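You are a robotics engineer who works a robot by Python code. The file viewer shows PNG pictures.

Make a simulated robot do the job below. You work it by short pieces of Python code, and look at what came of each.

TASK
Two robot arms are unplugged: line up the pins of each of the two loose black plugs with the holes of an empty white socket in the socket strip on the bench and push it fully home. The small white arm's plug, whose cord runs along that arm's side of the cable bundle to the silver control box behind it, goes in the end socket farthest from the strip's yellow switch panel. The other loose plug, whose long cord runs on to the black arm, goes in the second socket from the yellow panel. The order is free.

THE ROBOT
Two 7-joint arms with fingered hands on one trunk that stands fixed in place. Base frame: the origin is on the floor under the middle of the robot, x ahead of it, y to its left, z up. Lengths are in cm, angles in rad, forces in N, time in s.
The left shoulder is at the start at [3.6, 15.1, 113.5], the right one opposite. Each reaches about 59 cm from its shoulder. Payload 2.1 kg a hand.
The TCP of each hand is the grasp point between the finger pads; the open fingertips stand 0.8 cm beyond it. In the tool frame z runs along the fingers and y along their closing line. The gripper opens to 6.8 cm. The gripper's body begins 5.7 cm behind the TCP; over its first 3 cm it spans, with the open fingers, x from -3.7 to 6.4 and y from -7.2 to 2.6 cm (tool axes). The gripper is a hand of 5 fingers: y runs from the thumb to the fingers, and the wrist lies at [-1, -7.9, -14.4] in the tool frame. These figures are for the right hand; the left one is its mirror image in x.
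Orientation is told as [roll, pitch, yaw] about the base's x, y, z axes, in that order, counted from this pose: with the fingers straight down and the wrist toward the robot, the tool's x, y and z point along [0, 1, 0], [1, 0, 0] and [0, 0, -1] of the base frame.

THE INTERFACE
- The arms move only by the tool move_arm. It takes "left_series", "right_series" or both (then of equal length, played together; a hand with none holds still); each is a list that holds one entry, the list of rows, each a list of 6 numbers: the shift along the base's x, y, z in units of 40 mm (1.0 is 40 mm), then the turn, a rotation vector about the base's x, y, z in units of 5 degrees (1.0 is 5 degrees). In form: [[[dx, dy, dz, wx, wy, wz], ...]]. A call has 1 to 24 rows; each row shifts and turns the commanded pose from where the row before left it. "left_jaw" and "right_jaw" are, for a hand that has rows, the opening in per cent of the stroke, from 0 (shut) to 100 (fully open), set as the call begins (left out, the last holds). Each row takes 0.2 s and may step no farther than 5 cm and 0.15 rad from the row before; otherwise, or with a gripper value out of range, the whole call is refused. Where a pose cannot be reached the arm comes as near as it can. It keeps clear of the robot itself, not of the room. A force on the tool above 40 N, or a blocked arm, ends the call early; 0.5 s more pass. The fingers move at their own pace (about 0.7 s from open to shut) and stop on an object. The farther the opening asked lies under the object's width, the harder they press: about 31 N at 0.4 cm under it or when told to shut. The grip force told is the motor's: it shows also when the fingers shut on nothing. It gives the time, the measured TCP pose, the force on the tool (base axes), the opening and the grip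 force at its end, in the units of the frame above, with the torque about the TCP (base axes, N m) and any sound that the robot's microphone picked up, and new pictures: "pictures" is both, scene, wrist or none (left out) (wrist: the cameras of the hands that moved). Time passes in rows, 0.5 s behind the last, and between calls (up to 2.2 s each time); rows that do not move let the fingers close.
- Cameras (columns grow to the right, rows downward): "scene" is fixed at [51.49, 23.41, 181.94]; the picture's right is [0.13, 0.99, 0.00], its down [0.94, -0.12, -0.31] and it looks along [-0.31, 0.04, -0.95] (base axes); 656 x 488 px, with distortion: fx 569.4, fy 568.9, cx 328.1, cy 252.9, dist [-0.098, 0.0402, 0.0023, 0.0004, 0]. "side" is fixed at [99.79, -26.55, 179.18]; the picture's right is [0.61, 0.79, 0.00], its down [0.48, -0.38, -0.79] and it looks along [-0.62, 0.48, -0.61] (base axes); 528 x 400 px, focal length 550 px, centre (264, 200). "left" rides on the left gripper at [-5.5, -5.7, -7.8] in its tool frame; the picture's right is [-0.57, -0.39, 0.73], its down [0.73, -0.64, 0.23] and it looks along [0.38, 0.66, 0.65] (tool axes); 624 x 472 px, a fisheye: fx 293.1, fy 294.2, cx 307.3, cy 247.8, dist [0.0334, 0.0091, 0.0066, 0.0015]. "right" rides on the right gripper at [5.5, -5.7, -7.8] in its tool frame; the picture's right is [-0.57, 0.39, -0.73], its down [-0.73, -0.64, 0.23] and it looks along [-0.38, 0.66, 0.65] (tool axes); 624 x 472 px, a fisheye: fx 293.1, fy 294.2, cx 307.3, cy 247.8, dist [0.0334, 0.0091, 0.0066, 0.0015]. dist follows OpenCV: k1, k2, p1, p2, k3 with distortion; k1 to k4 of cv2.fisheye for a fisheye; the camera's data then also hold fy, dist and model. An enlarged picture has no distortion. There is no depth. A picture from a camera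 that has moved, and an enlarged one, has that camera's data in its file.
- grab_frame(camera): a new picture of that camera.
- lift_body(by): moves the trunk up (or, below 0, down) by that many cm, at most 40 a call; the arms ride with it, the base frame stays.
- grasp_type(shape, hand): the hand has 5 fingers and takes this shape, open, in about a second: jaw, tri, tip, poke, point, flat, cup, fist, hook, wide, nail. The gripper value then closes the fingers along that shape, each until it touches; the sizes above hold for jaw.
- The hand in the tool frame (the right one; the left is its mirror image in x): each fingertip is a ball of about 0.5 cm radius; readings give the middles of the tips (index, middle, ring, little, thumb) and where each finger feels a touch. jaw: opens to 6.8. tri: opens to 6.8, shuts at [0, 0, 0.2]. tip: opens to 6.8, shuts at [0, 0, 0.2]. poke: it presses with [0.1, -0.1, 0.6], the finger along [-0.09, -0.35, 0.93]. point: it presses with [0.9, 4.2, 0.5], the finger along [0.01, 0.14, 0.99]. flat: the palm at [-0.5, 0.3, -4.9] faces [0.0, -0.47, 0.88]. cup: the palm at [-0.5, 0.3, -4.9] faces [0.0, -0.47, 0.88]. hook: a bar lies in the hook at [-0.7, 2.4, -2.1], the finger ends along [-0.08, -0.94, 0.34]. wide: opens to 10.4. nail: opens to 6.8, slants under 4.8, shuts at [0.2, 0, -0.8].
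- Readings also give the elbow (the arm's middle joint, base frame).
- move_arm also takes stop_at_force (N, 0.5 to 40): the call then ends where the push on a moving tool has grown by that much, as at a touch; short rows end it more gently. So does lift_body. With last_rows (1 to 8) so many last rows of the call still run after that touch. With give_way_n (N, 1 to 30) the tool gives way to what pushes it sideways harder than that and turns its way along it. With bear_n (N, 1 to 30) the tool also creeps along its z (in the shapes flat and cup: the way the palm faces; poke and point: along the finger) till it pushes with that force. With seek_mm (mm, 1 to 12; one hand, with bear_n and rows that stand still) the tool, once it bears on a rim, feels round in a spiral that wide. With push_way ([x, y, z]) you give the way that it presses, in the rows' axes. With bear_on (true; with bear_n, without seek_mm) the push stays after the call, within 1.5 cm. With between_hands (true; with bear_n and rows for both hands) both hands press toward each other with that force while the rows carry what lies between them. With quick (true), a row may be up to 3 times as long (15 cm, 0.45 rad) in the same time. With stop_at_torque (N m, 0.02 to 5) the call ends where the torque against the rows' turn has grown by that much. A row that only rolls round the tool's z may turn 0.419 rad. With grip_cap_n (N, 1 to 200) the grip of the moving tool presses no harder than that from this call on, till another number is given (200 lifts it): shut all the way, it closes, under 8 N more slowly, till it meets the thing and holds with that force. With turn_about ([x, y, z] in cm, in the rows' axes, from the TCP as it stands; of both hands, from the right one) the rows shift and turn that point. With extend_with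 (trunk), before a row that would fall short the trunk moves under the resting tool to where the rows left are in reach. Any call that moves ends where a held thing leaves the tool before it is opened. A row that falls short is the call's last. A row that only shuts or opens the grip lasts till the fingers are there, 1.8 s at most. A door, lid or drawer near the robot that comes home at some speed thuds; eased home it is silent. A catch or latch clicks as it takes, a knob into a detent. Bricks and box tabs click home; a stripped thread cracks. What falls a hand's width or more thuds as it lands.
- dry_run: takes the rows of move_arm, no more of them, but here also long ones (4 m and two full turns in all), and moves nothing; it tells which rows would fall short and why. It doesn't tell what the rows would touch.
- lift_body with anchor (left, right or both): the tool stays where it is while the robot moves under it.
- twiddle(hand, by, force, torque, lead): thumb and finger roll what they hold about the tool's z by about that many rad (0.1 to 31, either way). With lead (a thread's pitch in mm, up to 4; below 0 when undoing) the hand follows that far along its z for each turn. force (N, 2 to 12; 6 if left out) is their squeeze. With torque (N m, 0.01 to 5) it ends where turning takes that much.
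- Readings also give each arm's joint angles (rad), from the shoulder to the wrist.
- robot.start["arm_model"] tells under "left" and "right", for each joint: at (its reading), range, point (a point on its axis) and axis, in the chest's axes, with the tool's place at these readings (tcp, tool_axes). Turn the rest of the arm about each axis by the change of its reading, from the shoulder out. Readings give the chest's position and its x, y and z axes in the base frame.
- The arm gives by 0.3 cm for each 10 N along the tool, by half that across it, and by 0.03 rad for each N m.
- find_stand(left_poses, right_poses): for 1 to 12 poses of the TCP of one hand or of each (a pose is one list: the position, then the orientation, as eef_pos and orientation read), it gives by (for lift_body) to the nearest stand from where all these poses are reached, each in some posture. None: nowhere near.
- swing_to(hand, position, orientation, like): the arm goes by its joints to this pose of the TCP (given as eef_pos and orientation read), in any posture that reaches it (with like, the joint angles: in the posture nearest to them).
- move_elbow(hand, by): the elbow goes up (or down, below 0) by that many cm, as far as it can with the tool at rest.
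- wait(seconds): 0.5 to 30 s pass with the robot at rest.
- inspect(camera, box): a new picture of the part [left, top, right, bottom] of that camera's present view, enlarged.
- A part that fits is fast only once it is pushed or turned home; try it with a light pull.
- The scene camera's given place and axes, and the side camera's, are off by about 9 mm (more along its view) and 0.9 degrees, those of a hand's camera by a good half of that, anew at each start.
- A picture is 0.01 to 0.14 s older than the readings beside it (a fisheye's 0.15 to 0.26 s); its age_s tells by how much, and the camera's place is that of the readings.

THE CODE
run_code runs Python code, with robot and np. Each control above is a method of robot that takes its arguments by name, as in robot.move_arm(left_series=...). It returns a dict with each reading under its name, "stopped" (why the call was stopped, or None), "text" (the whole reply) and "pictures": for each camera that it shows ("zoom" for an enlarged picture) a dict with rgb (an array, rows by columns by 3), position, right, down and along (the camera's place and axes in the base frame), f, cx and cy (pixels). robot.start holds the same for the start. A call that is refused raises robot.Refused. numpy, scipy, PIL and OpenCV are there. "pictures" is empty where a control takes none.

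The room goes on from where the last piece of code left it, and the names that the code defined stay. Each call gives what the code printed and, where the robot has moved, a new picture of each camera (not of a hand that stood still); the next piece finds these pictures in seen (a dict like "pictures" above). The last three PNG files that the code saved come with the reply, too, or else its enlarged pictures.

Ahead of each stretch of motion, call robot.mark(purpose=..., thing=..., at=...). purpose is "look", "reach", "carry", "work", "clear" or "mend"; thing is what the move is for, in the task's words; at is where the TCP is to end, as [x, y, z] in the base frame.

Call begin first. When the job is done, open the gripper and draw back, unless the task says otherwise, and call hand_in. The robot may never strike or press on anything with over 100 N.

Request:
begin()

```text
The code runs in /workdir/runs/start0.
t: 0.0
left_eef_pos: [26.63, 31.5, 122.36]
left_orientation: [0.001, 0.002, 0.0]
left_wrist_force: [-0.9, -0.2, -0.6]
left_ft_torque: [0.02, 0.03, 0.02]
left_gripper_width: 6.76
left_grip_force: 0.0
left_shape: jaw
left_fingertips: [[-0.35, 3.79, 0.15], [0.69, 3.95, 0.34], [1.77, 3.93, 0.0], [2.82, 3.71, -1.12], [0.02, -3.95, 0.18]]
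left_joint angles: [0.141, 1.878, 0.778, 1.625, 1.84, -1.728, 0.271]
left_elbow: [5.08, 35.18, 121.97]
right_eef_pos: [36.29, 1.17, 124.31]
right_orientation: [0.001, 0.001, 0.002]
right_wrist_force: [-0.3, 0.1, -0.4]
right_ft_torque: [0.0, 0.0, 0.03]
right_gripper_width: 6.73
right_grip_force: 0.0
right_shape: jaw
right_fingertips: [[0.36, 3.78, 0.19], [-0.68, 3.98, 0.32], [-1.78, 3.88, 0.03], [-2.83, 3.67, -1.16], [0.05, -3.81, 0.14]]
right_joint angles: [2.395, 0.138, -1.473, 1.134, -1.522, 1.712, -2.135]
right_elbow: [19.74, -15.56, 128.49]
trunk travel left (down, up): [-37.5, 52.9]
chest position: [2.07, 0.15, 113.68]
chest axes: [[0.9971, 0.0002, -0.0761], [-0.0004, 1.0, -0.002], [0.0761, 0.002, 0.9971]]
at 0 s; pictures: scene, right, left, side
```

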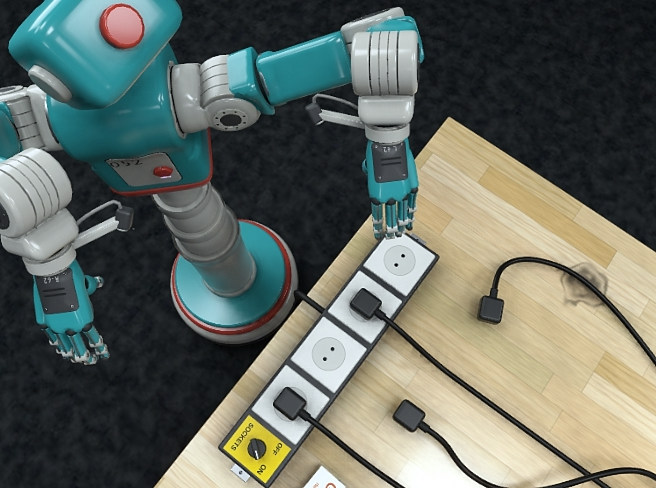

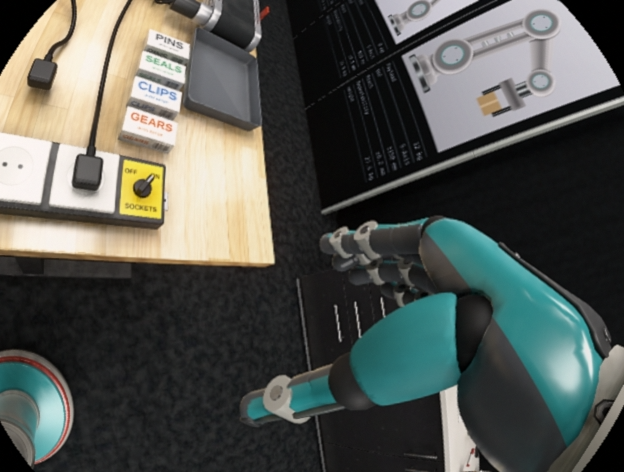

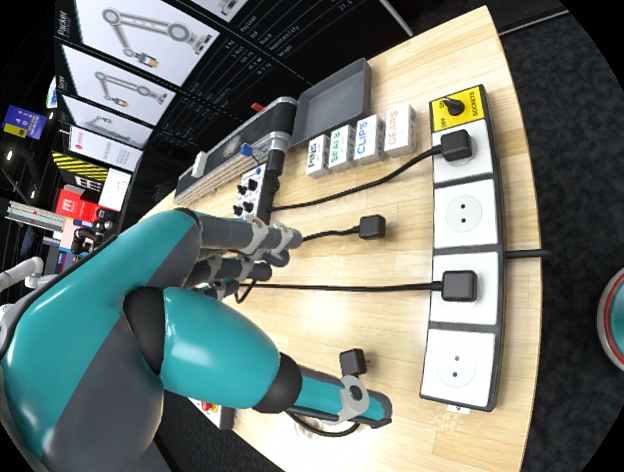

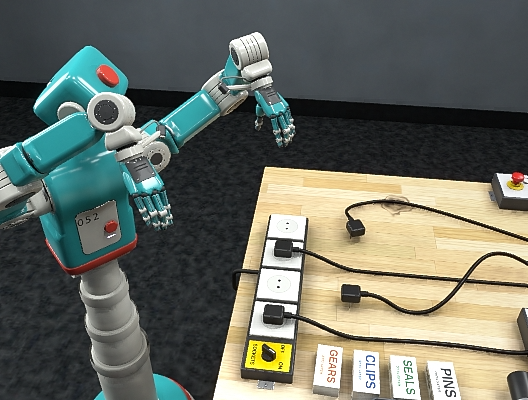

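```python
from PIL import Image
import cv2
print(robot.start.keys())
for k,v in robot.start['pictures'].items():
    print(k,{a:(b if a!='rgb' else b.shape) for a,b in v.items()})
print(robot.start['arm_model'])
r=robot.inspect(camera='scene',box=[440,230,560,340])
r=robot.inspect(camera='scene',box=[360,370,470,460])
r=robot.inspect(camera='side',box=[320,190,440,320])
```

```text
dict_keys(['stopped', 'text', 't', 'left_eef_pos', 'left_orientation', 'left_wrist_force', 'left_ft_torque', 'left_gripper_width', 'left_grip_force', 'left_shape', 'left_fingertips', 'left_joint angles', 'left_elbow', 'right_eef_pos', 'right_orientation', 'right_wrist_force', 'right_ft_torque', 'right_gripper_width', 'right_grip_force', 'right_shape', 'right_fingertips', 'right_joint angles', 'right_elbow', 'trunk travel left (down, up)', 'chest position', 'chest axes', 'pictures', 'arm_model'])
scene {'position': array([ 51.49,  23.41, 181.94]), 'right': array([0.1268, 0.9919, 0.    ]), 'down': array([ 0.9427, -0.1206, -0.311 ]), 'along': array([-0.3085,  0.0395, -0.9504]), 'f': 569.4, 'cx': 328.1, 'cy': 252.9, 'fy': 568.9, 'dist': array([-0.098 ,  0.0402,  0.0023,  0.0004,  0.    ]), 'model': 'radial', 'age_s': 0.107, 'rgb': (488, 656, 3)}
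right {'position': array([ 30.62,   6.84, 132.04]), 'right': array([ 0.3889, -0.565 ,  0.7277]), 'down': array([-0.639 , -0.7344, -0.2287]), 'along': array([ 0.6636, -0.376 , -0.6467]), 'f': 293.1, 'cx': 307.3, 'cy': 247.8, 'fy': 294.2, 'dist': array([0.0334, 0.0091, 0.0066, 0.0015]), 'model': 'fisheye', 'age_s': 0.194, 'rgb': (472, 624, 3)}
left {'position': array([ 20.96,  26.22, 130.08]), 'right': array([-0.3882, -0.5666, -0.7269]), 'down': array([-0.64  ,  0.7333, -0.2297]), 'along': array([ 0.6631,  0.376 , -0.6472]), 'f': 293.1, 'cx': 307.3, 'cy': 247.8, 'fy': 294.2, 'dist': array([0.0334, 0.0091, 0.0066, 0.0015]), 'model': 'fisheye', 'age_s': 0.214, 'rgb': (472, 624, 3)}
side {'position': array([ 99.79, -26.55, 179.18]), 'right': array([0.6122, 0.7907, 0.    ]), 'down': array([ 0.4849, -0.3754, -0.7899]), 'along': array([-0.6246,  0.4836, -0.6132]), 'f': 549.5, 'cx': 264.0, 'cy': 200.0, 'age_s': 0.075, 'rgb': (400, 528, 3)}
{'left': {'at': [0.14224, 1.87885, 0.77842, 1.62525, 1.83888, -1.7284, 0.27], 'range': [[-1.15192, 2.96706], [-0.40143, 2.56563], [-2.56563, 2.56563], [0.03491, 2.51327], [-2.86234, 2.86234], [-2.00713, 2.00713], [-3.00197, 3.00197]], 'point': [[1.61, 8.94, 0.02], [1.61, 14.86, 0.03], [1.32, 21.1, 2.01], [2.19, 35.11, 8.57], [6.09, 35.78, 14.26], [14.44, 32.14, 24.5], [18.08, 32.15, 20.38]], 'axis': [[0.0002, -1.0, -0.002], [0.9894, -0.0001, 0.1451], [0.0441, -0.9523, -0.3018], [0.7932, 0.2171, -0.569], [-0.6089, 0.2657, -0.7474], [-0.1994, -0.9632, -0.18], [-0.6627, -0.0027, 0.7489]], 'slides': [False, False, False, False, False, False, False], 'tcp': [23.47, 31.2, 10.78], 'tool_axes': [[-0.0003, 1.0, 0.0034], [0.9969, 0.0, 0.0786], [0.0786, 0.0034, -0.9969]]}, 'right': {'at': [2.39529, 0.13753, -1.47358, 1.13534, -1.5228, 1.71287, -2.13524],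 'range': [[-1.15192, 2.96706], [-0.40143, 2.56563], [-2.56563, 2.56563], [0.03491, 2.51327], [-2.86234, 2.86234], [-2.00713, 2.00713], [-3.00197, 3.00197]], 'point': [[1.62, -9.39, -0.01], [1.62, -15.31, -0.03], [6.01, -16.22, 4.75], [16.3, -15.84, 16.33], [19.77, -11.82, 20.79], [23.9, -0.37, 27.1], [27.54, -0.35, 22.98]], 'axis': [[0.0002, -1.0, -0.002], [0.7365, 0.0015, -0.6764], [0.6701, -0.1385, 0.7293], [-0.742, -0.0976, 0.6632], [0.3014, 0.8351, 0.4601], [-0.6337, 0.536, -0.5577], [0.6625, 0.0039, -0.749]], 'slides': [False, False, False, False, False, False, False], 'tcp': [32.92, 0.68, 13.38], 'tool_axes': [[-0.0017, 1.0, 0.0037], [0.9969, 0.0014, 0.0783], [0.0783, 0.0038, -0.9969]]}}
at 0 s; pictures: 002_zoom.png, 003_zoom.png, 004_zoom.png
```

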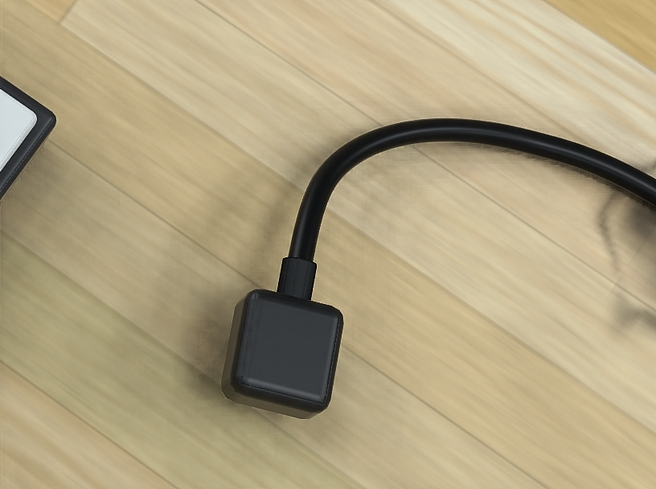

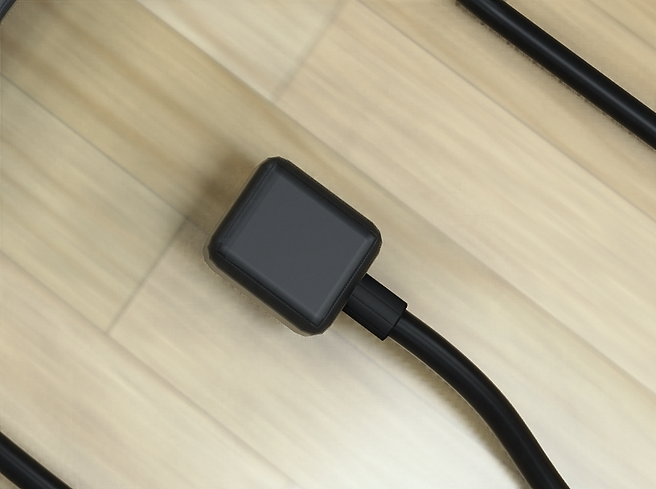

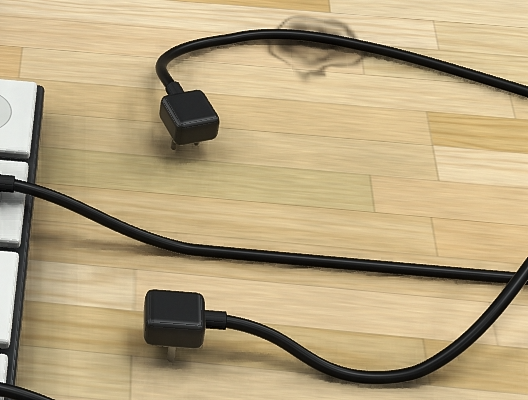

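```python
r=robot.inspect(camera='left',box=[100,100,340,330])
r=robot.inspect(camera='left',box=[0,150,300,472])
r=robot.inspect(camera='side',box=[400,150,528,400])
```

```text
at 0 s; pictures: 005_zoom.png, 006_zoom.png, 007_zoom.png
```

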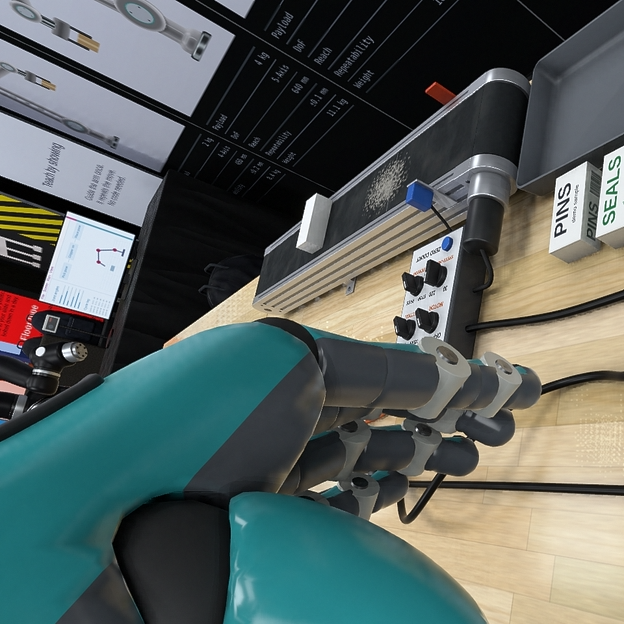

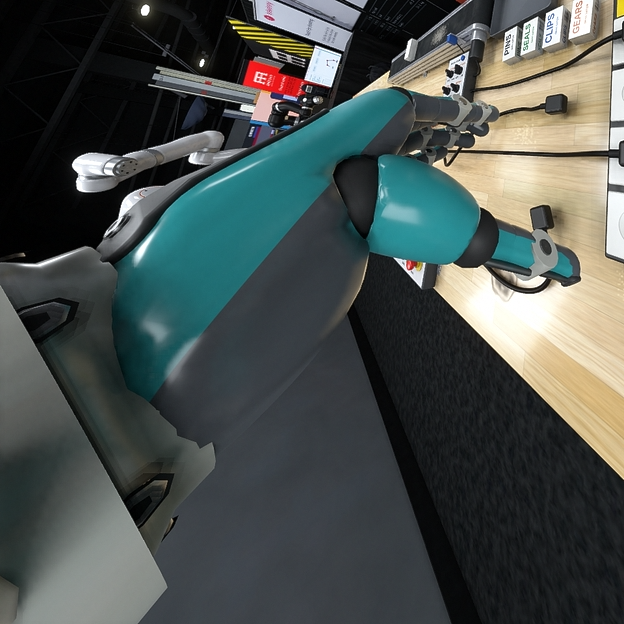

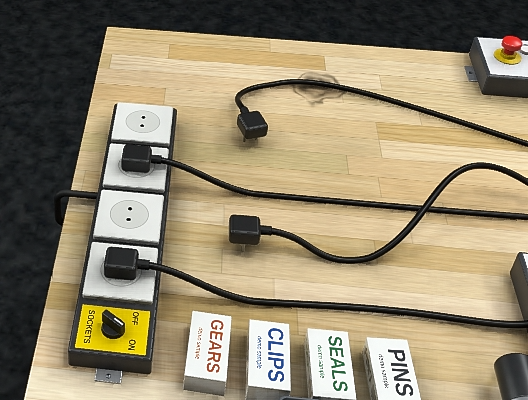

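```python
r=robot.inspect(camera='left',box=[0,190,150,340])
r=robot.inspect(camera='right',box=[0,0,280,200])
r=robot.inspect(camera='side',box=[440,180,528,330])
```

```text
at 0 s; pictures: 008_zoom.png, 009_zoom.png, 010_zoom.png
```

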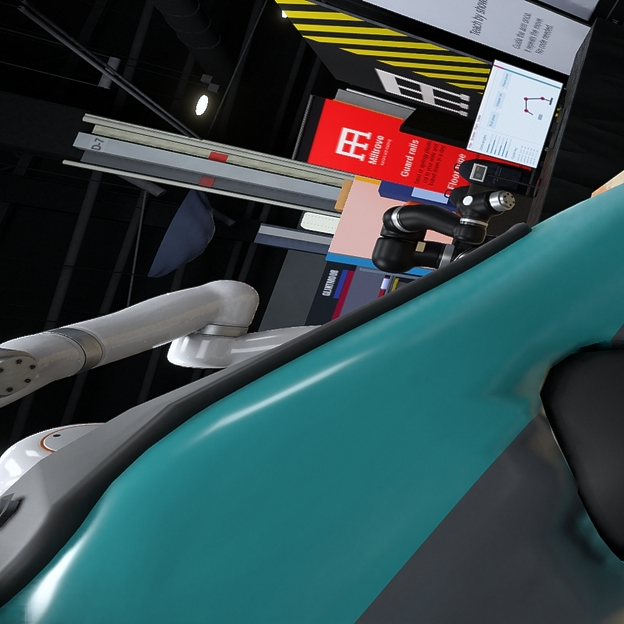

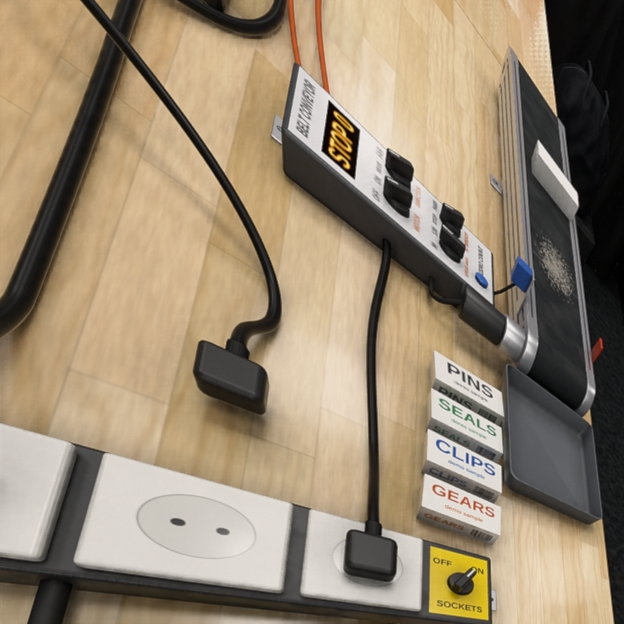

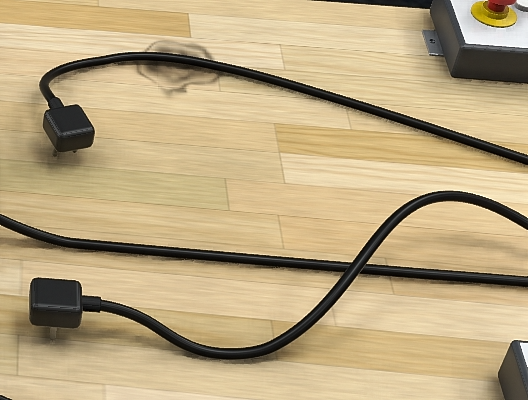

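```python
import numpy as np
from scipy.spatial.transform import Rotation as Rot
def ray(cam,u,v):
    m=cam.get('model')
    fx=cam['f']; fy=cam.get('fy',fx)
    K=np.array([[fx,0,cam['cx']],[0,fy,cam['cy']],[0,0,1.]])
    if m=='fisheye' and cam.get('dist') is not None:
        x=(u-cam['cx'])/fx;y=(v-cam['cy'])/fy
        td=np.hypot(x,y);k=cam['dist'];t=td
        for i in range(20):
            f=t*(1+k[0]*t**2+k[1]*t**4+k[2]*t**6+k[3]*t**8)-td
            t-=f/(1+3*k[0]*t**2+5*k[1]*t**4+7*k[2]*t**6+9*k[3]*t**8)
        d=np.array([x/td*np.sin(t),y/td*np.sin(t),np.cos(t)])
    elif m=='radial':
        p=cv2.undistortPoints(np.array([[[u,v]]],float),K,np.array(cam['dist']))[0,0]
        d=np.array([p[0],p[1],1])
    else:
        d=np.array([(u-cam['cx'])/fx,(v-cam['cy'])/fy,1])
    w=d[0]*np.array(cam['right'])+d[1]*np.array(cam['down'])+d[2]*np.array(cam['along'])
    return np.array(cam['position'],float),w/np.linalg.norm(w)
def proj(cam,P):
    d=np.array(P,float)-cam['position']
    x,y,z=d@cam['right'],d@cam['down'],d@cam['along']
    fx=cam['f']; fy=cam.get('fy',fx);m=cam.get('model')
    if m=='fisheye':
        r=np.hypot(x,y);t=np.arctan2(r,z);k=cam['dist']
        td=t*(1+k[0]*t**2+k[1]*t**4+k[2]*t**6+k[3]*t**8)
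        return np.array([cam['cx']+fx*td*x/r,cam['cy']+fy*td*y/r])
    x/=z;y/=z
    if m=='radial':
        k1,k2,p1,p2,k3=cam['dist'];r2=x*x+y*y;s=1+k1*r2+k2*r2*r2+k3*r2**3
        x,y=x*s+2*p1*x*y+p2*(r2+2*x*x),y*s+p1*(r2+2*y*y)+2*p2*x*y
    return np.array([cam['cx']+fx*x,cam['cy']+fy*y])
def tri(rays):
    A=np.zeros((3,3));b=np.zeros(3)
    for o,d in rays:
        M=np.eye(3)-np.outer(d,d);A+=M;b+=M@o
    P=np.linalg.solve(A,b)
    return P,[round(float(np.linalg.norm(np.cross(P-o,d))),2) for o,d in rays]
def onz(cam,u,v,z):
    o,d=ray(cam,u,v);return o+d*(z-o[2])/d[2]
np.set_printoptions(precision=2,suppress=True)
S0=robot.start['pictures']
pts={'sockEnd':{'scene':(399.5,260.5),'side':(287.5,227),'left':(457,364)},
'sock2':{'scene':(328.5,354),'side':(278.5,283),'left':(463.5,213.5),'right':(12,165)},
'plugA':{'scene':(491.5,309),'side':(356,225.5),'left':(351,361)},
'plugB':{'scene':(409.5,414),'side':(351,290.5),'left':(373,226),'right':(41,70)},
'in3':{'scene':(366,303),'side':(283.5,245.5),'left':(460,286)},
'in1':{'scene':(290,403),'side':(273.5,311),'left':(457,145),'right':(87,170)}}
for n,o in pts.items():
    print(n,*tri([ray(S0[c],*uv) for c,uv in o.items()]))
r=robot.inspect(camera='right',box=[0,0,140,60]);print({a:b for a,b in r['pictures']['zoom'].items() if a!='rgb'})
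r=robot.inspect(camera='right',box=[40,0,160,40])
```

```text
sockEnd [25.58 37.97 94.63] [0.42, 0.23, 0.41]
sock2 [38.71 24.71 94.82] [0.68, 0.47, 0.27, 0.31]
plugA [35.32 50.99 94.72] [0.49, 0.36, 0.49]
plugB [49.21 35.4  94.46] [0.68, 0.45, 0.62, 0.15]
in3 [32.01 31.4  96.89] [0.65, 0.38, 0.56]
in1 [45.21 18.16 96.55] [0.82, 0.53, 0.47, 0.27]
{'position': array([ 30.62,   6.84, 132.04]), 'right': array([ 0.39, -0.56,  0.73]), 'down': array([-0.64, -0.73, -0.23]), 'along': array([ 0.66, -0.38, -0.65]), 'f': 441.4, 'cx': 946.5, 'cy': 946.5, 'age_s': 0.194}
at 0 s; pictures: 011_zoom.png, 012_zoom.png
```

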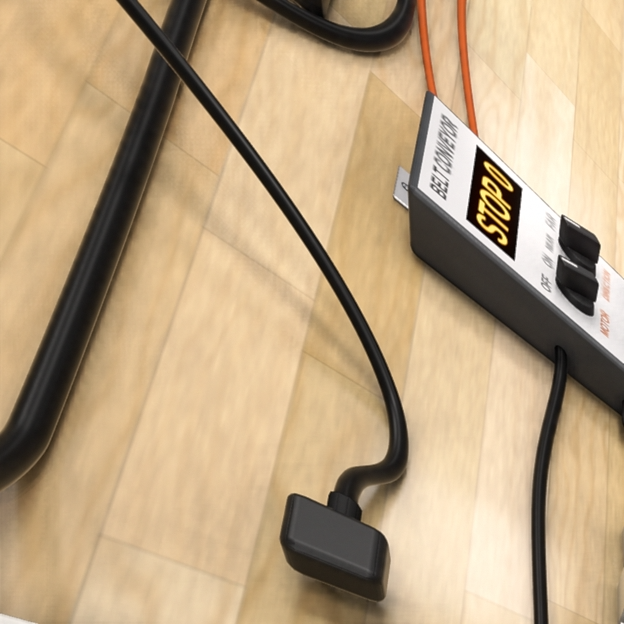

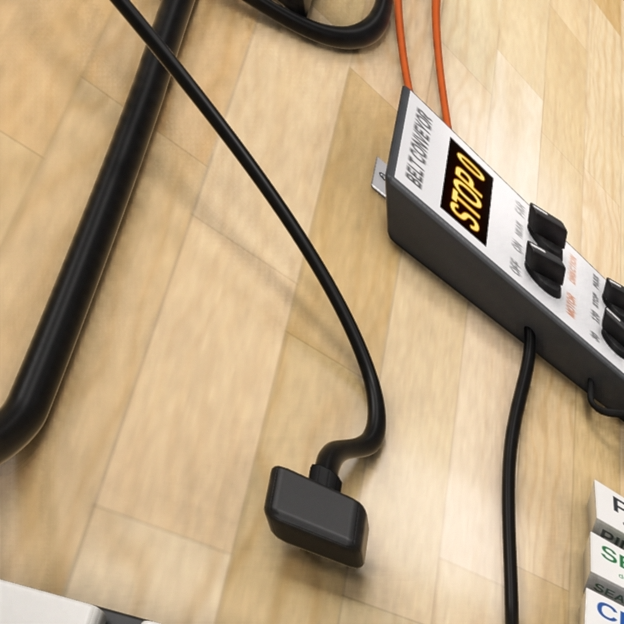

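```python
Z={}
def zoom(name,cam,box=None,c=None,half=None):
    if box is None: box=[int(c[0]-half),int(c[1]-half),int(c[0]+half),int(c[1]+half)]
    r=robot.inspect(camera=cam,box=box); Z[name]=r['pictures']['zoom']; 
    print(name,{a:(b if a!='rgb' else b.shape) for a,b in Z[name].items()})
    return Z[name]
zoom('sc_end','scene',[345,225,455,307])
zoom('sc_2','scene',[274,313,384,395])
zoom('sd_strip','side',[235,210,345,300])
```

```text
sc_end {'position': array([ 51.49,  23.41, 181.94]), 'right': array([0.13, 0.99, 0.  ]), 'down': array([ 0.94, -0.12, -0.31]), 'along': array([-0.31,  0.04, -0.95]), 'f': 3373.1, 'cx': -99.9, 'cy': 166.8, 'age_s': 0.107, 'rgb': (489, 656, 3)}
sc_2 {'position': array([ 51.49,  23.41, 181.94]), 'right': array([0.13, 0.99, 0.  ]), 'down': array([ 0.94, -0.12, -0.31]), 'along': array([-0.31,  0.04, -0.95]), 'f': 3362.3, 'cx': 322.7, 'cy': -355.3, 'age_s': 0.107, 'rgb': (489, 656, 3)}
sd_strip {'position': array([ 99.79, -26.55, 179.18]), 'right': array([0.61, 0.79, 0.  ]), 'down': array([ 0.48, -0.38, -0.79]), 'along': array([-0.62,  0.48, -0.61]), 'f': 2442.2, 'cx': 148.4, 'cy': -44.4, 'age_s': 0.075, 'rgb': (400, 528, 3)}
at 0 s; pictures: 013_zoom.png, 014_zoom.png, 015_zoom.png
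```

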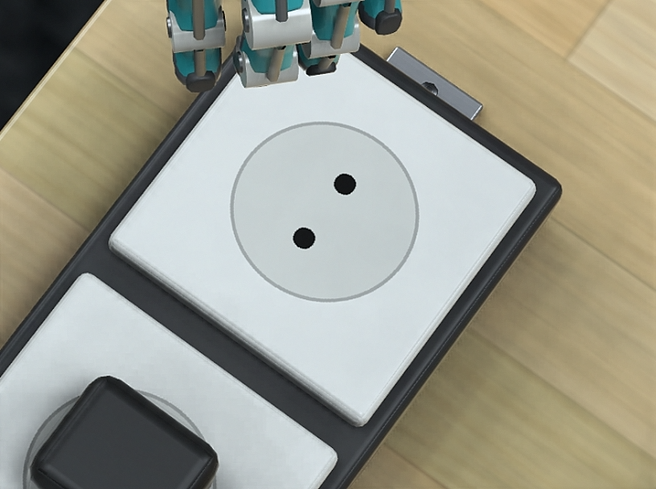

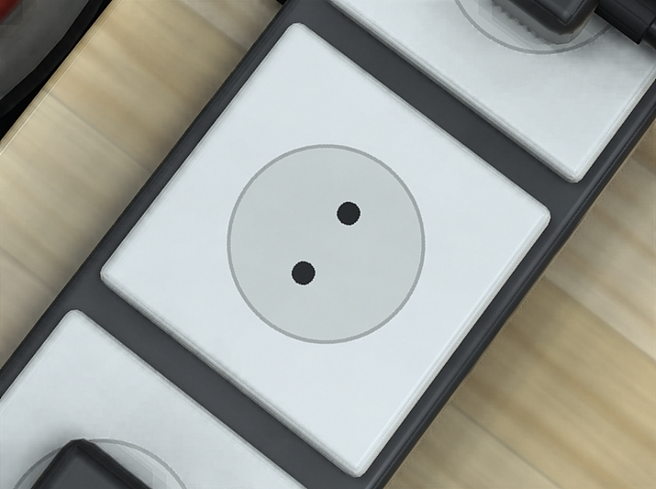

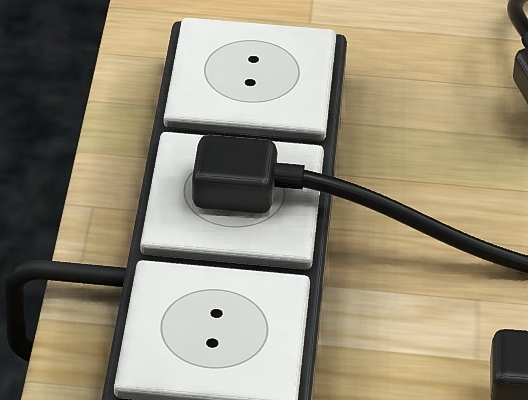

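```python
zoom('sd_A','side',[312,195,400,261])
zoom('sd_B','side',[310,260,398,326])
zoom('l_strip','left',[400,170,530,420])
```

```text
sd_A {'position': array([ 99.79, -26.55, 179.18]), 'right': array([0.61, 0.79, 0.  ]), 'down': array([ 0.48, -0.38, -0.79]), 'along': array([-0.62,  0.48, -0.61]), 'f': 3297.0, 'cx': -288.0, 'cy': 32.0, 'age_s': 0.075, 'rgb': (400, 528, 3)}
sd_B {'position': array([ 99.79, -26.55, 179.18]), 'right': array([0.61, 0.79, 0.  ]), 'down': array([ 0.48, -0.38, -0.79]), 'along': array([-0.62,  0.48, -0.61]), 'f': 3297.0, 'cx': -276.0, 'cy': -358.0, 'age_s': 0.075, 'rgb': (400, 528, 3)}
l_strip {'position': array([ 20.96,  26.22, 130.08]), 'right': array([-0.39, -0.57, -0.73]), 'down': array([-0.64,  0.73, -0.23]), 'along': array([ 0.66,  0.38, -0.65]), 'f': 550.7, 'cx': -66.6, 'cy': 180.5, 'age_s': 0.214, 'rgb': (624, 624, 3)}
at 0 s; pictures: 016_zoom.png, 017_zoom.png, 018_zoom.png
```

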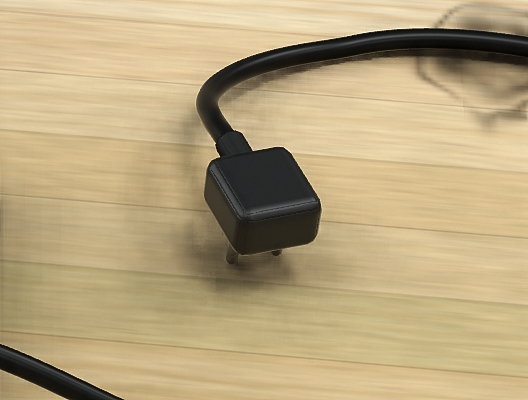

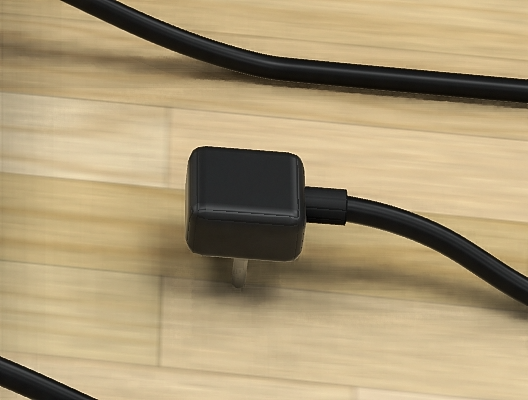

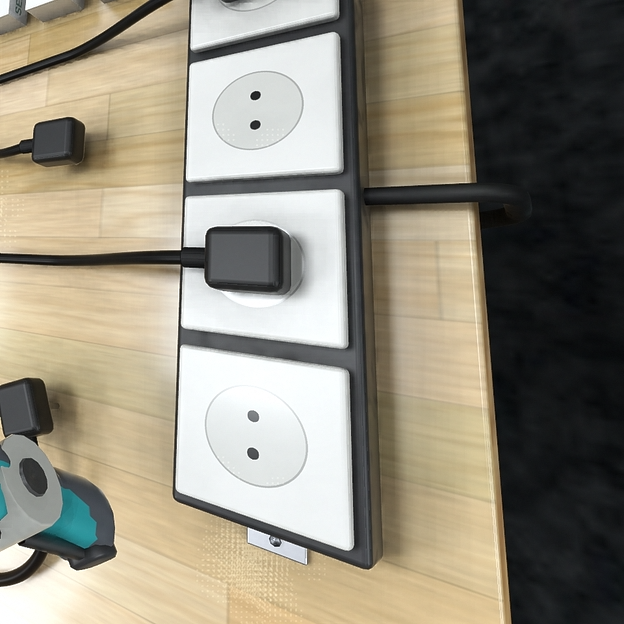

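```python
def blob(cam,u,v,r=16,thr=None):
    g=cam['rgb'].astype(float).mean(2)
    u0,v0=int(round(u)),int(round(v))
    p=g[v0-r:v0+r+1,u0-r:u0+r+1]
    lo,hi=np.percentile(p,3),np.percentile(p,80)
    w=np.clip((hi-p)/(hi-lo),0,1);w=np.clip((w-0.25)/0.5,0,1)
    yy,xx=np.mgrid[v0-r:v0+r+1,u0-r:u0+r+1]
    return (float((w*xx).sum()/w.sum()),float((w*yy).sum()/w.sum()))
H={'E+':[('sc_end',345,184,18),('sd_strip',253.5,59,9),('l_strip',252.5,453,11)],
   'E-':[('sc_end',304,238,18),('sd_strip',250,82.5,9),('l_strip',253,416,11)],
   '2+':[('sc_2',348,213,18),('sd_strip',216.5,313,10),('l_strip',255,125,9)],
   '2-':[('sc_2',303,273,18),('sd_strip',212,343,10),('l_strip',255.5,95,9)]}
Hobs={}
for n,l in H.items():
    Hobs[n]=[(z,blob(Z[z],u,v,r)) for z,u,v,r in l]
    print(n,Hobs[n],*tri([ray(Z[z],*uv) for z,uv in Hobs[n]]))
zoom('sc_L','scene',[340,165,450,247])
zoom('sc_R','scene',[25,265,160,375])
zoom('sd_L','side',[235,95,323,161])
```

```text
E+ [('sc_end', (344.48853000302626, 183.7684098951932)), ('sd_strip', (253.03513057550936, 58.89793913855533)), ('l_strip', (252.61069668172703, 453.2663968716697))] [24.79 38.72 94.85] [0.47, 0.27, 0.32]
E- [('sc_end', (303.61318057056513, 237.71050945363083)), ('sd_strip', (249.74673384127595, 82.0833272181159)), ('l_strip', (252.8820196566933, 415.79339671253854))] [26.15 37.36 94.86] [0.48, 0.28, 0.33]
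2+ [('sc_2', (348.07996101291445, 213.00835035894363)), ('sd_strip', (216.03463060686013, 312.9758135444151)), ('l_strip', (254.76164714406474, 124.48826228716338))] [38.11 25.47 94.89] [0.57, 0.32, 0.36]
2- [('sc_2', (302.9419619493074, 272.61768564960204)), ('sd_strip', (211.69098146014454, 342.60542578820576)), ('l_strip', (255.0708556978935, 95.09897659772417))] [39.46 24.12 94.89] [0.58, 0.32, 0.37]
sc_L {'position': array([ 51.49,  23.41, 181.94]), 'right': array([0.13, 0.99, 0.  ]), 'down': array([ 0.94, -0.12, -0.31]), 'along': array([-0.31,  0.04, -0.95]), 'f': 3362.3, 'cx': -69.6, 'cy': 523.5, 'age_s': 0.107, 'rgb': (489, 656, 3)}
sc_R {'position': array([ 51.49,  23.41, 181.94]), 'right': array([0.13, 0.99, 0.  ]), 'down': array([ 0.94, -0.12, -0.31]), 'along': array([-0.31,  0.04, -0.95]), 'f': 2457.7, 'cx': 1367.6, 'cy': -52.2, 'age_s': 0.107, 'rgb': (489, 656, 3)}
sd_L {'position': array([ 99.79, -26.55, 179.18]), 'right': array([0.61, 0.79, 0.  ]), 'down': array([ 0.48, -0.38, -0.79]), 'along': array([-0.62,  0.48, -0.61]), 'f': 3297.0, 'cx': 174.0, 'cy': 632.0, 'age_s': 0.075, 'rgb': (400, 528, 3)}
at 0 s; pictures: 019_zoom.png, 020_zoom.png, 021_zoom.png
```

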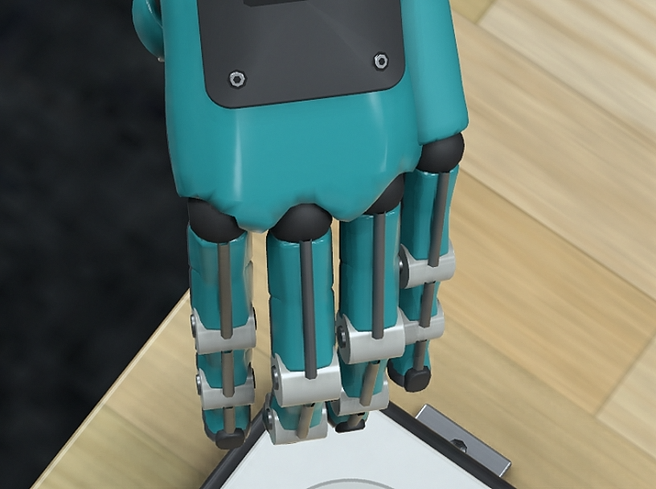

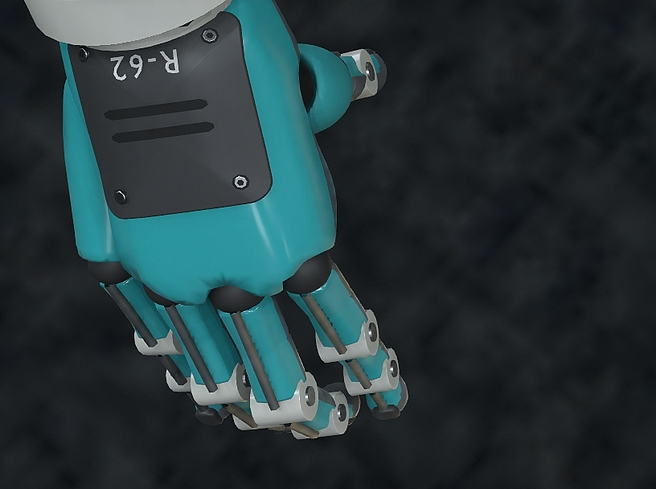

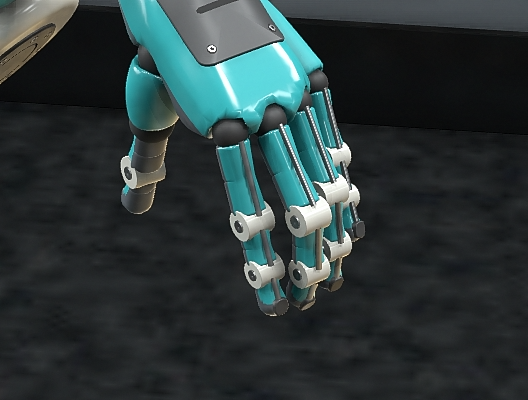

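```python
R0=np.array([[0,1,0],[1,0,0],[0,0,-1.]]).T
def Rtool(o): return Rot.from_euler('xyz',o).as_matrix()@R0
def tips(r,h):
    R=Rtool(r[h+'_orientation']);return np.array(r[h+'_eef_pos'])+np.array(r[h+'_fingertips'])@R.T
def show(cam,P,name,rad=None,scale=1):
    im=cam['rgb'].copy()
    if scale!=1: im=cv2.resize(im,None,fx=scale,fy=scale,interpolation=cv2.INTER_CUBIC)
    for p in P:
        uv=(proj(cam,p)+0.5)*scale-0.5
        rr=2 if rad is None else int(scale*rad*cam['f']/((p-cam['position'])@cam['along']))
        cv2.circle(im,(int(round(uv[0])),int(round(uv[1]))),rr,(255,0,0),1)
    Image.fromarray(im).save(name)
st=robot.start
zoom('sd_R','side',[105,165,193,231])
TL=tips(st,'left');TR=tips(st,'right')
for z,T in (('sc_L',TL),('sc_R',TR),('sd_L',TL),('sd_R',TR)):
    print(z,[proj(Z[z],p).round(1).tolist() for p in T])
show(Z['sc_L'],TL,'a.png',0.5);show(Z['sd_L'],TL,'b.png',0.5);show(Z['sd_R'],TR,'c.png',0.5)
```

```text
sd_R {'position': array([ 99.79, -26.55, 179.18]), 'right': array([0.61, 0.79, 0.  ]), 'down': array([ 0.48, -0.38, -0.79]), 'along': array([-0.62,  0.48, -0.61]), 'f': 3297.0, 'cx': 954.0, 'cy': 212.0, 'age_s': 0.075, 'rgb': (400, 528, 3)}
sc_L [[195.1, 406.2], [249.9, 411.0], [307.9, 397.0], [368.1, 358.4], [154.1, 36.7]]
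sc_R [[380.4, 368.2], [337.9, 383.2], [285.4, 383.3], [217.3, 372.7], [365.1, 59.5]]
sd_L [[272.0, 312.4], [299.9, 308.9], [325.5, 288.8], [347.0, 246.0], [135.7, 211.8]]
sd_R [[395.0, 367.5], [364.0, 391.7], [322.7, 398.5], [275.8, 375.2], [242.3, 226.4]]
at 0 s; pictures: a.png, b.png, c.png
```

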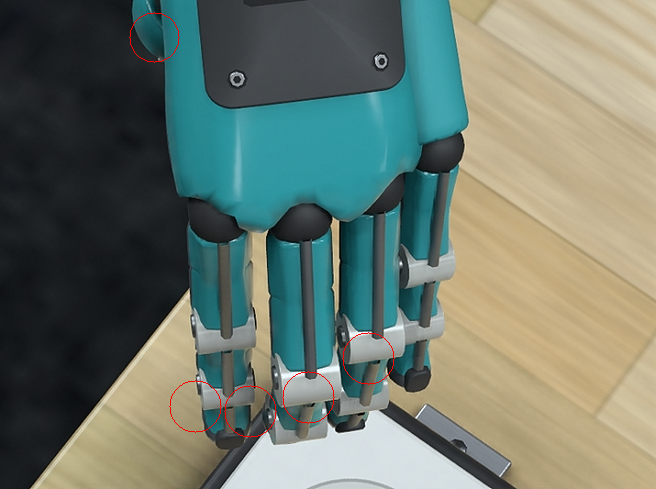

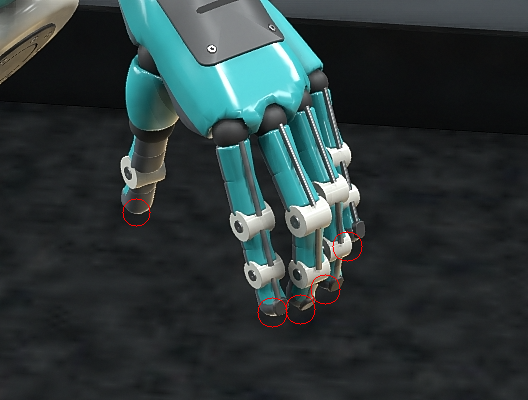

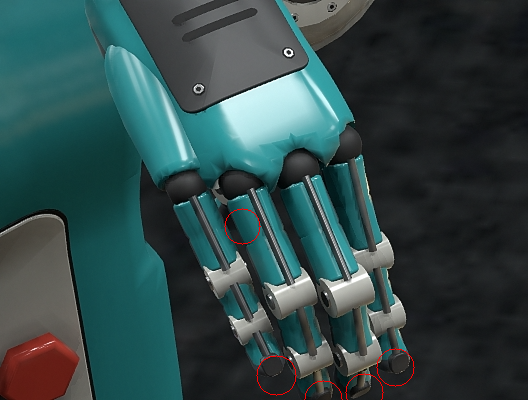

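```python
show(S0['left'],TL,'a.png',0.5,2);show(S0['right'],TR,'b.png',0.5,2)
zoom('r_strip','right',[0,120,180,240])
Image.fromarray(Z['r_strip']['rgb']).save('c.png')
```

```text
r_strip {'position': array([ 30.62,   6.84, 132.04]), 'right': array([ 0.39, -0.56,  0.73]), 'down': array([-0.64, -0.73, -0.23]), 'along': array([ 0.66, -0.38, -0.65]), 'f': 511.4, 'cx': 859.4, 'cy': 497.1, 'age_s': 0.194, 'rgb': (624, 624, 3)}
at 0 s; pictures: a.png, b.png, c.png
```

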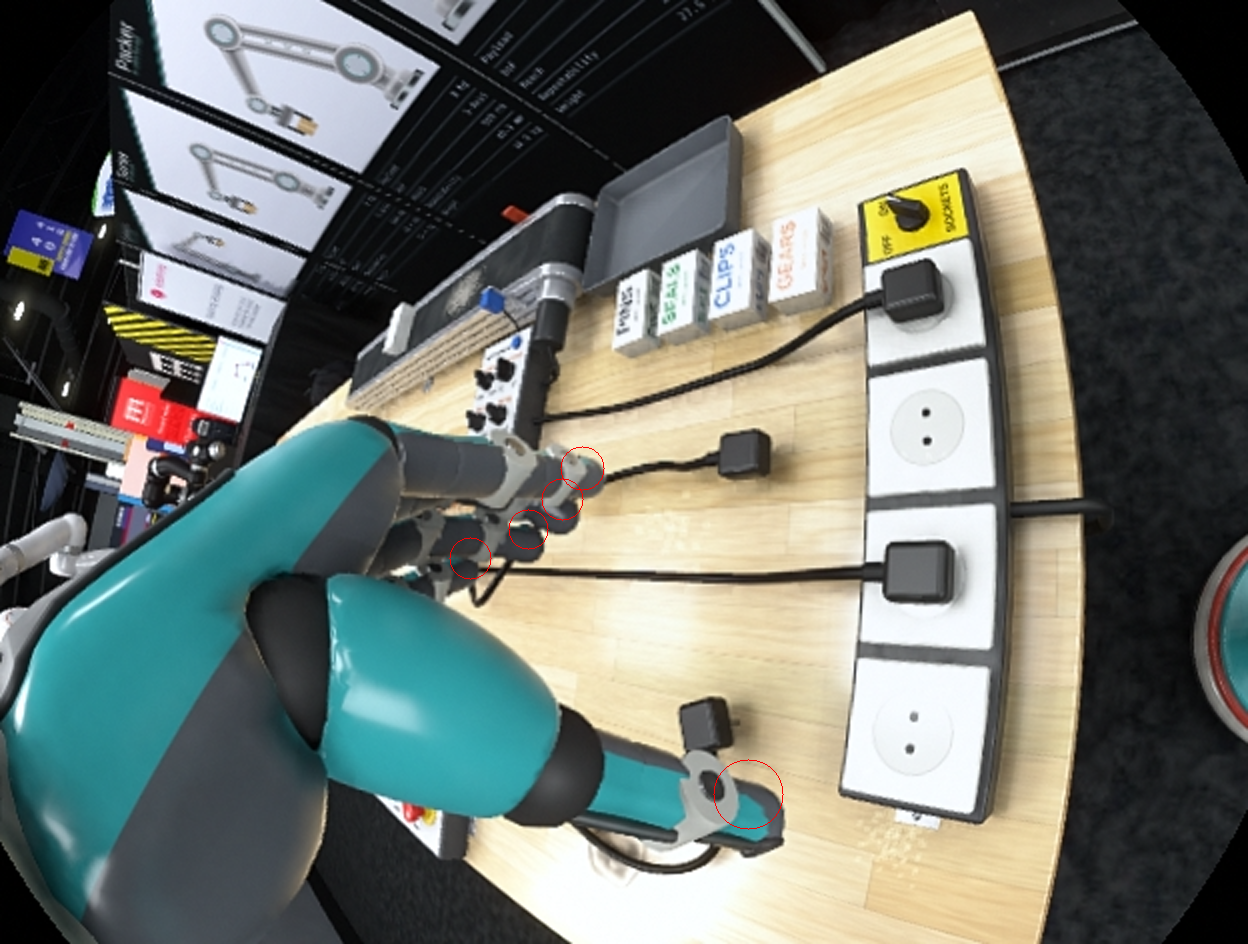

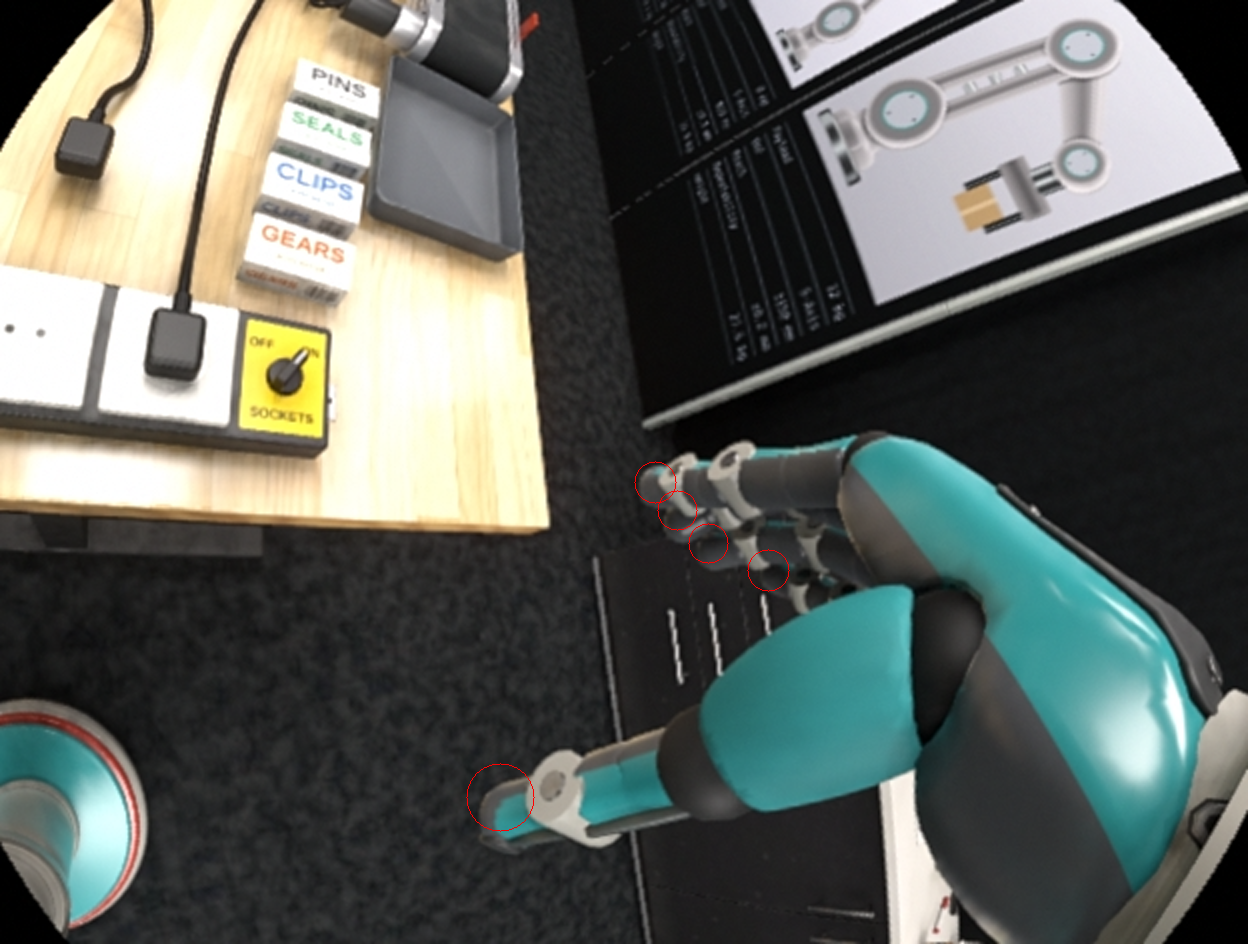

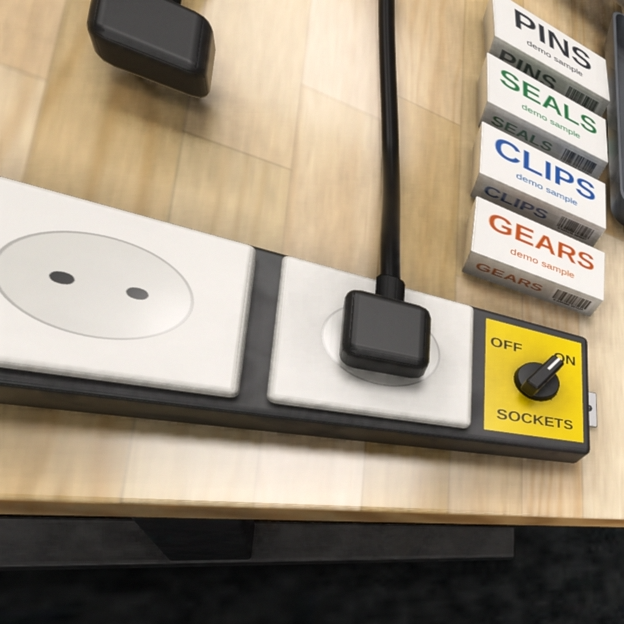

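```python
zoom('sc_Y','scene',[205,400,323,488])
zoom('sd_Y','side',[225,325,325,400])
zoom('l_Y','left',[410,70,510,170])
```

```text
sc_Y {'position': array([ 51.49,  23.41, 181.94]), 'right': array([0.13, 0.99, 0.  ]), 'down': array([ 0.94, -0.12, -0.31]), 'along': array([-0.31,  0.04, -0.95]), 'f': 3044.9, 'cx': 677.0, 'cy': -791.2, 'age_s': 0.107, 'rgb': (489, 656, 3)}
sd_Y {'position': array([ 99.79, -26.55, 179.18]), 'right': array([0.61, 0.79, 0.  ]), 'down': array([ 0.48, -0.38, -0.79]), 'along': array([-0.62,  0.48, -0.61]), 'f': 2901.3, 'cx': 205.9, 'cy': -656.0, 'age_s': 0.075, 'rgb': (400, 528, 3)}
l_Y {'position': array([ 20.96,  26.22, 130.08]), 'right': array([-0.39, -0.57, -0.73]), 'down': array([-0.64,  0.73, -0.23]), 'along': array([ 0.66,  0.38, -0.65]), 'f': 1130.9, 'cx': -420.5, 'cy': 926.7, 'age_s': 0.214, 'rgb': (624, 624, 3)}
at 0 s; pictures: 024_zoom.png, 025_zoom.png, 026_zoom.png
```

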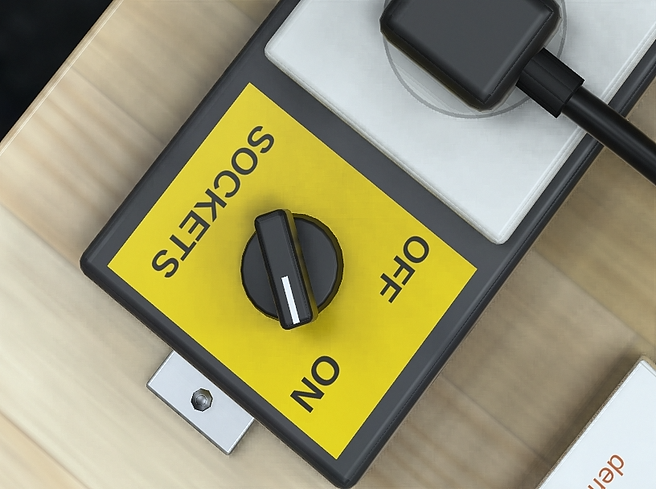

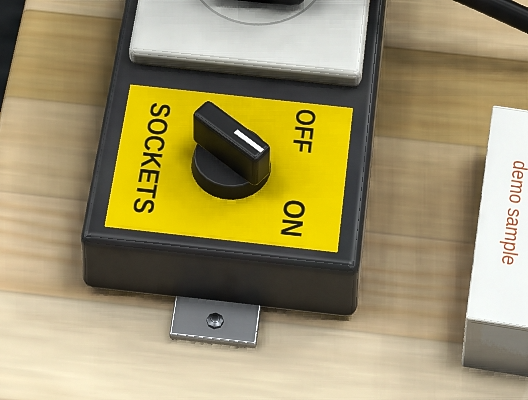

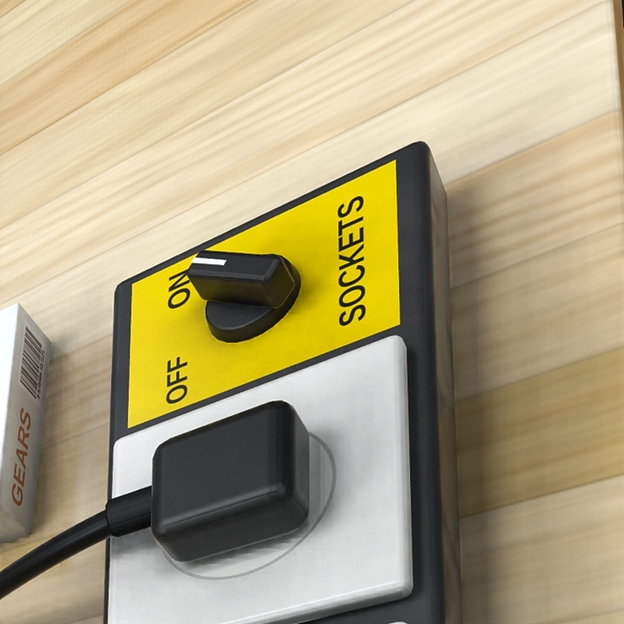

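```python
zoom('sc_A','scene',[436,265,546,347])
zoom('sc_B','scene',[356,373,466,455])
zoom('l_tips','left',[220,200,420,440])
```

```text
sc_A {'position': array([ 51.49,  23.41, 181.94]), 'right': array([0.13, 0.99, 0.  ]), 'down': array([ 0.94, -0.12, -0.31]), 'along': array([-0.31,  0.04, -0.95]), 'f': 3306.1, 'cx': -628.5, 'cy': -67.6, 'age_s': 0.107, 'rgb': (489, 656, 3)}
sc_B {'position': array([ 51.49,  23.41, 181.94]), 'right': array([0.13, 0.99, 0.  ]), 'down': array([ 0.94, -0.12, -0.31]), 'along': array([-0.31,  0.04, -0.95]), 'f': 3288.8, 'cx': -157.3, 'cy': -696.4, 'age_s': 0.107, 'rgb': (489, 656, 3)}
l_tips {'position': array([ 20.96,  26.22, 130.08]), 'right': array([-0.39, -0.57, -0.73]), 'down': array([-0.64,  0.73, -0.23]), 'along': array([ 0.66,  0.38, -0.65]), 'f': 649.6, 'cx': 275.4, 'cy': 111.3, 'age_s': 0.214, 'rgb': (624, 624, 3)}
at 0 s; pictures: 027_zoom.png, 028_zoom.png, 029_zoom.png
```

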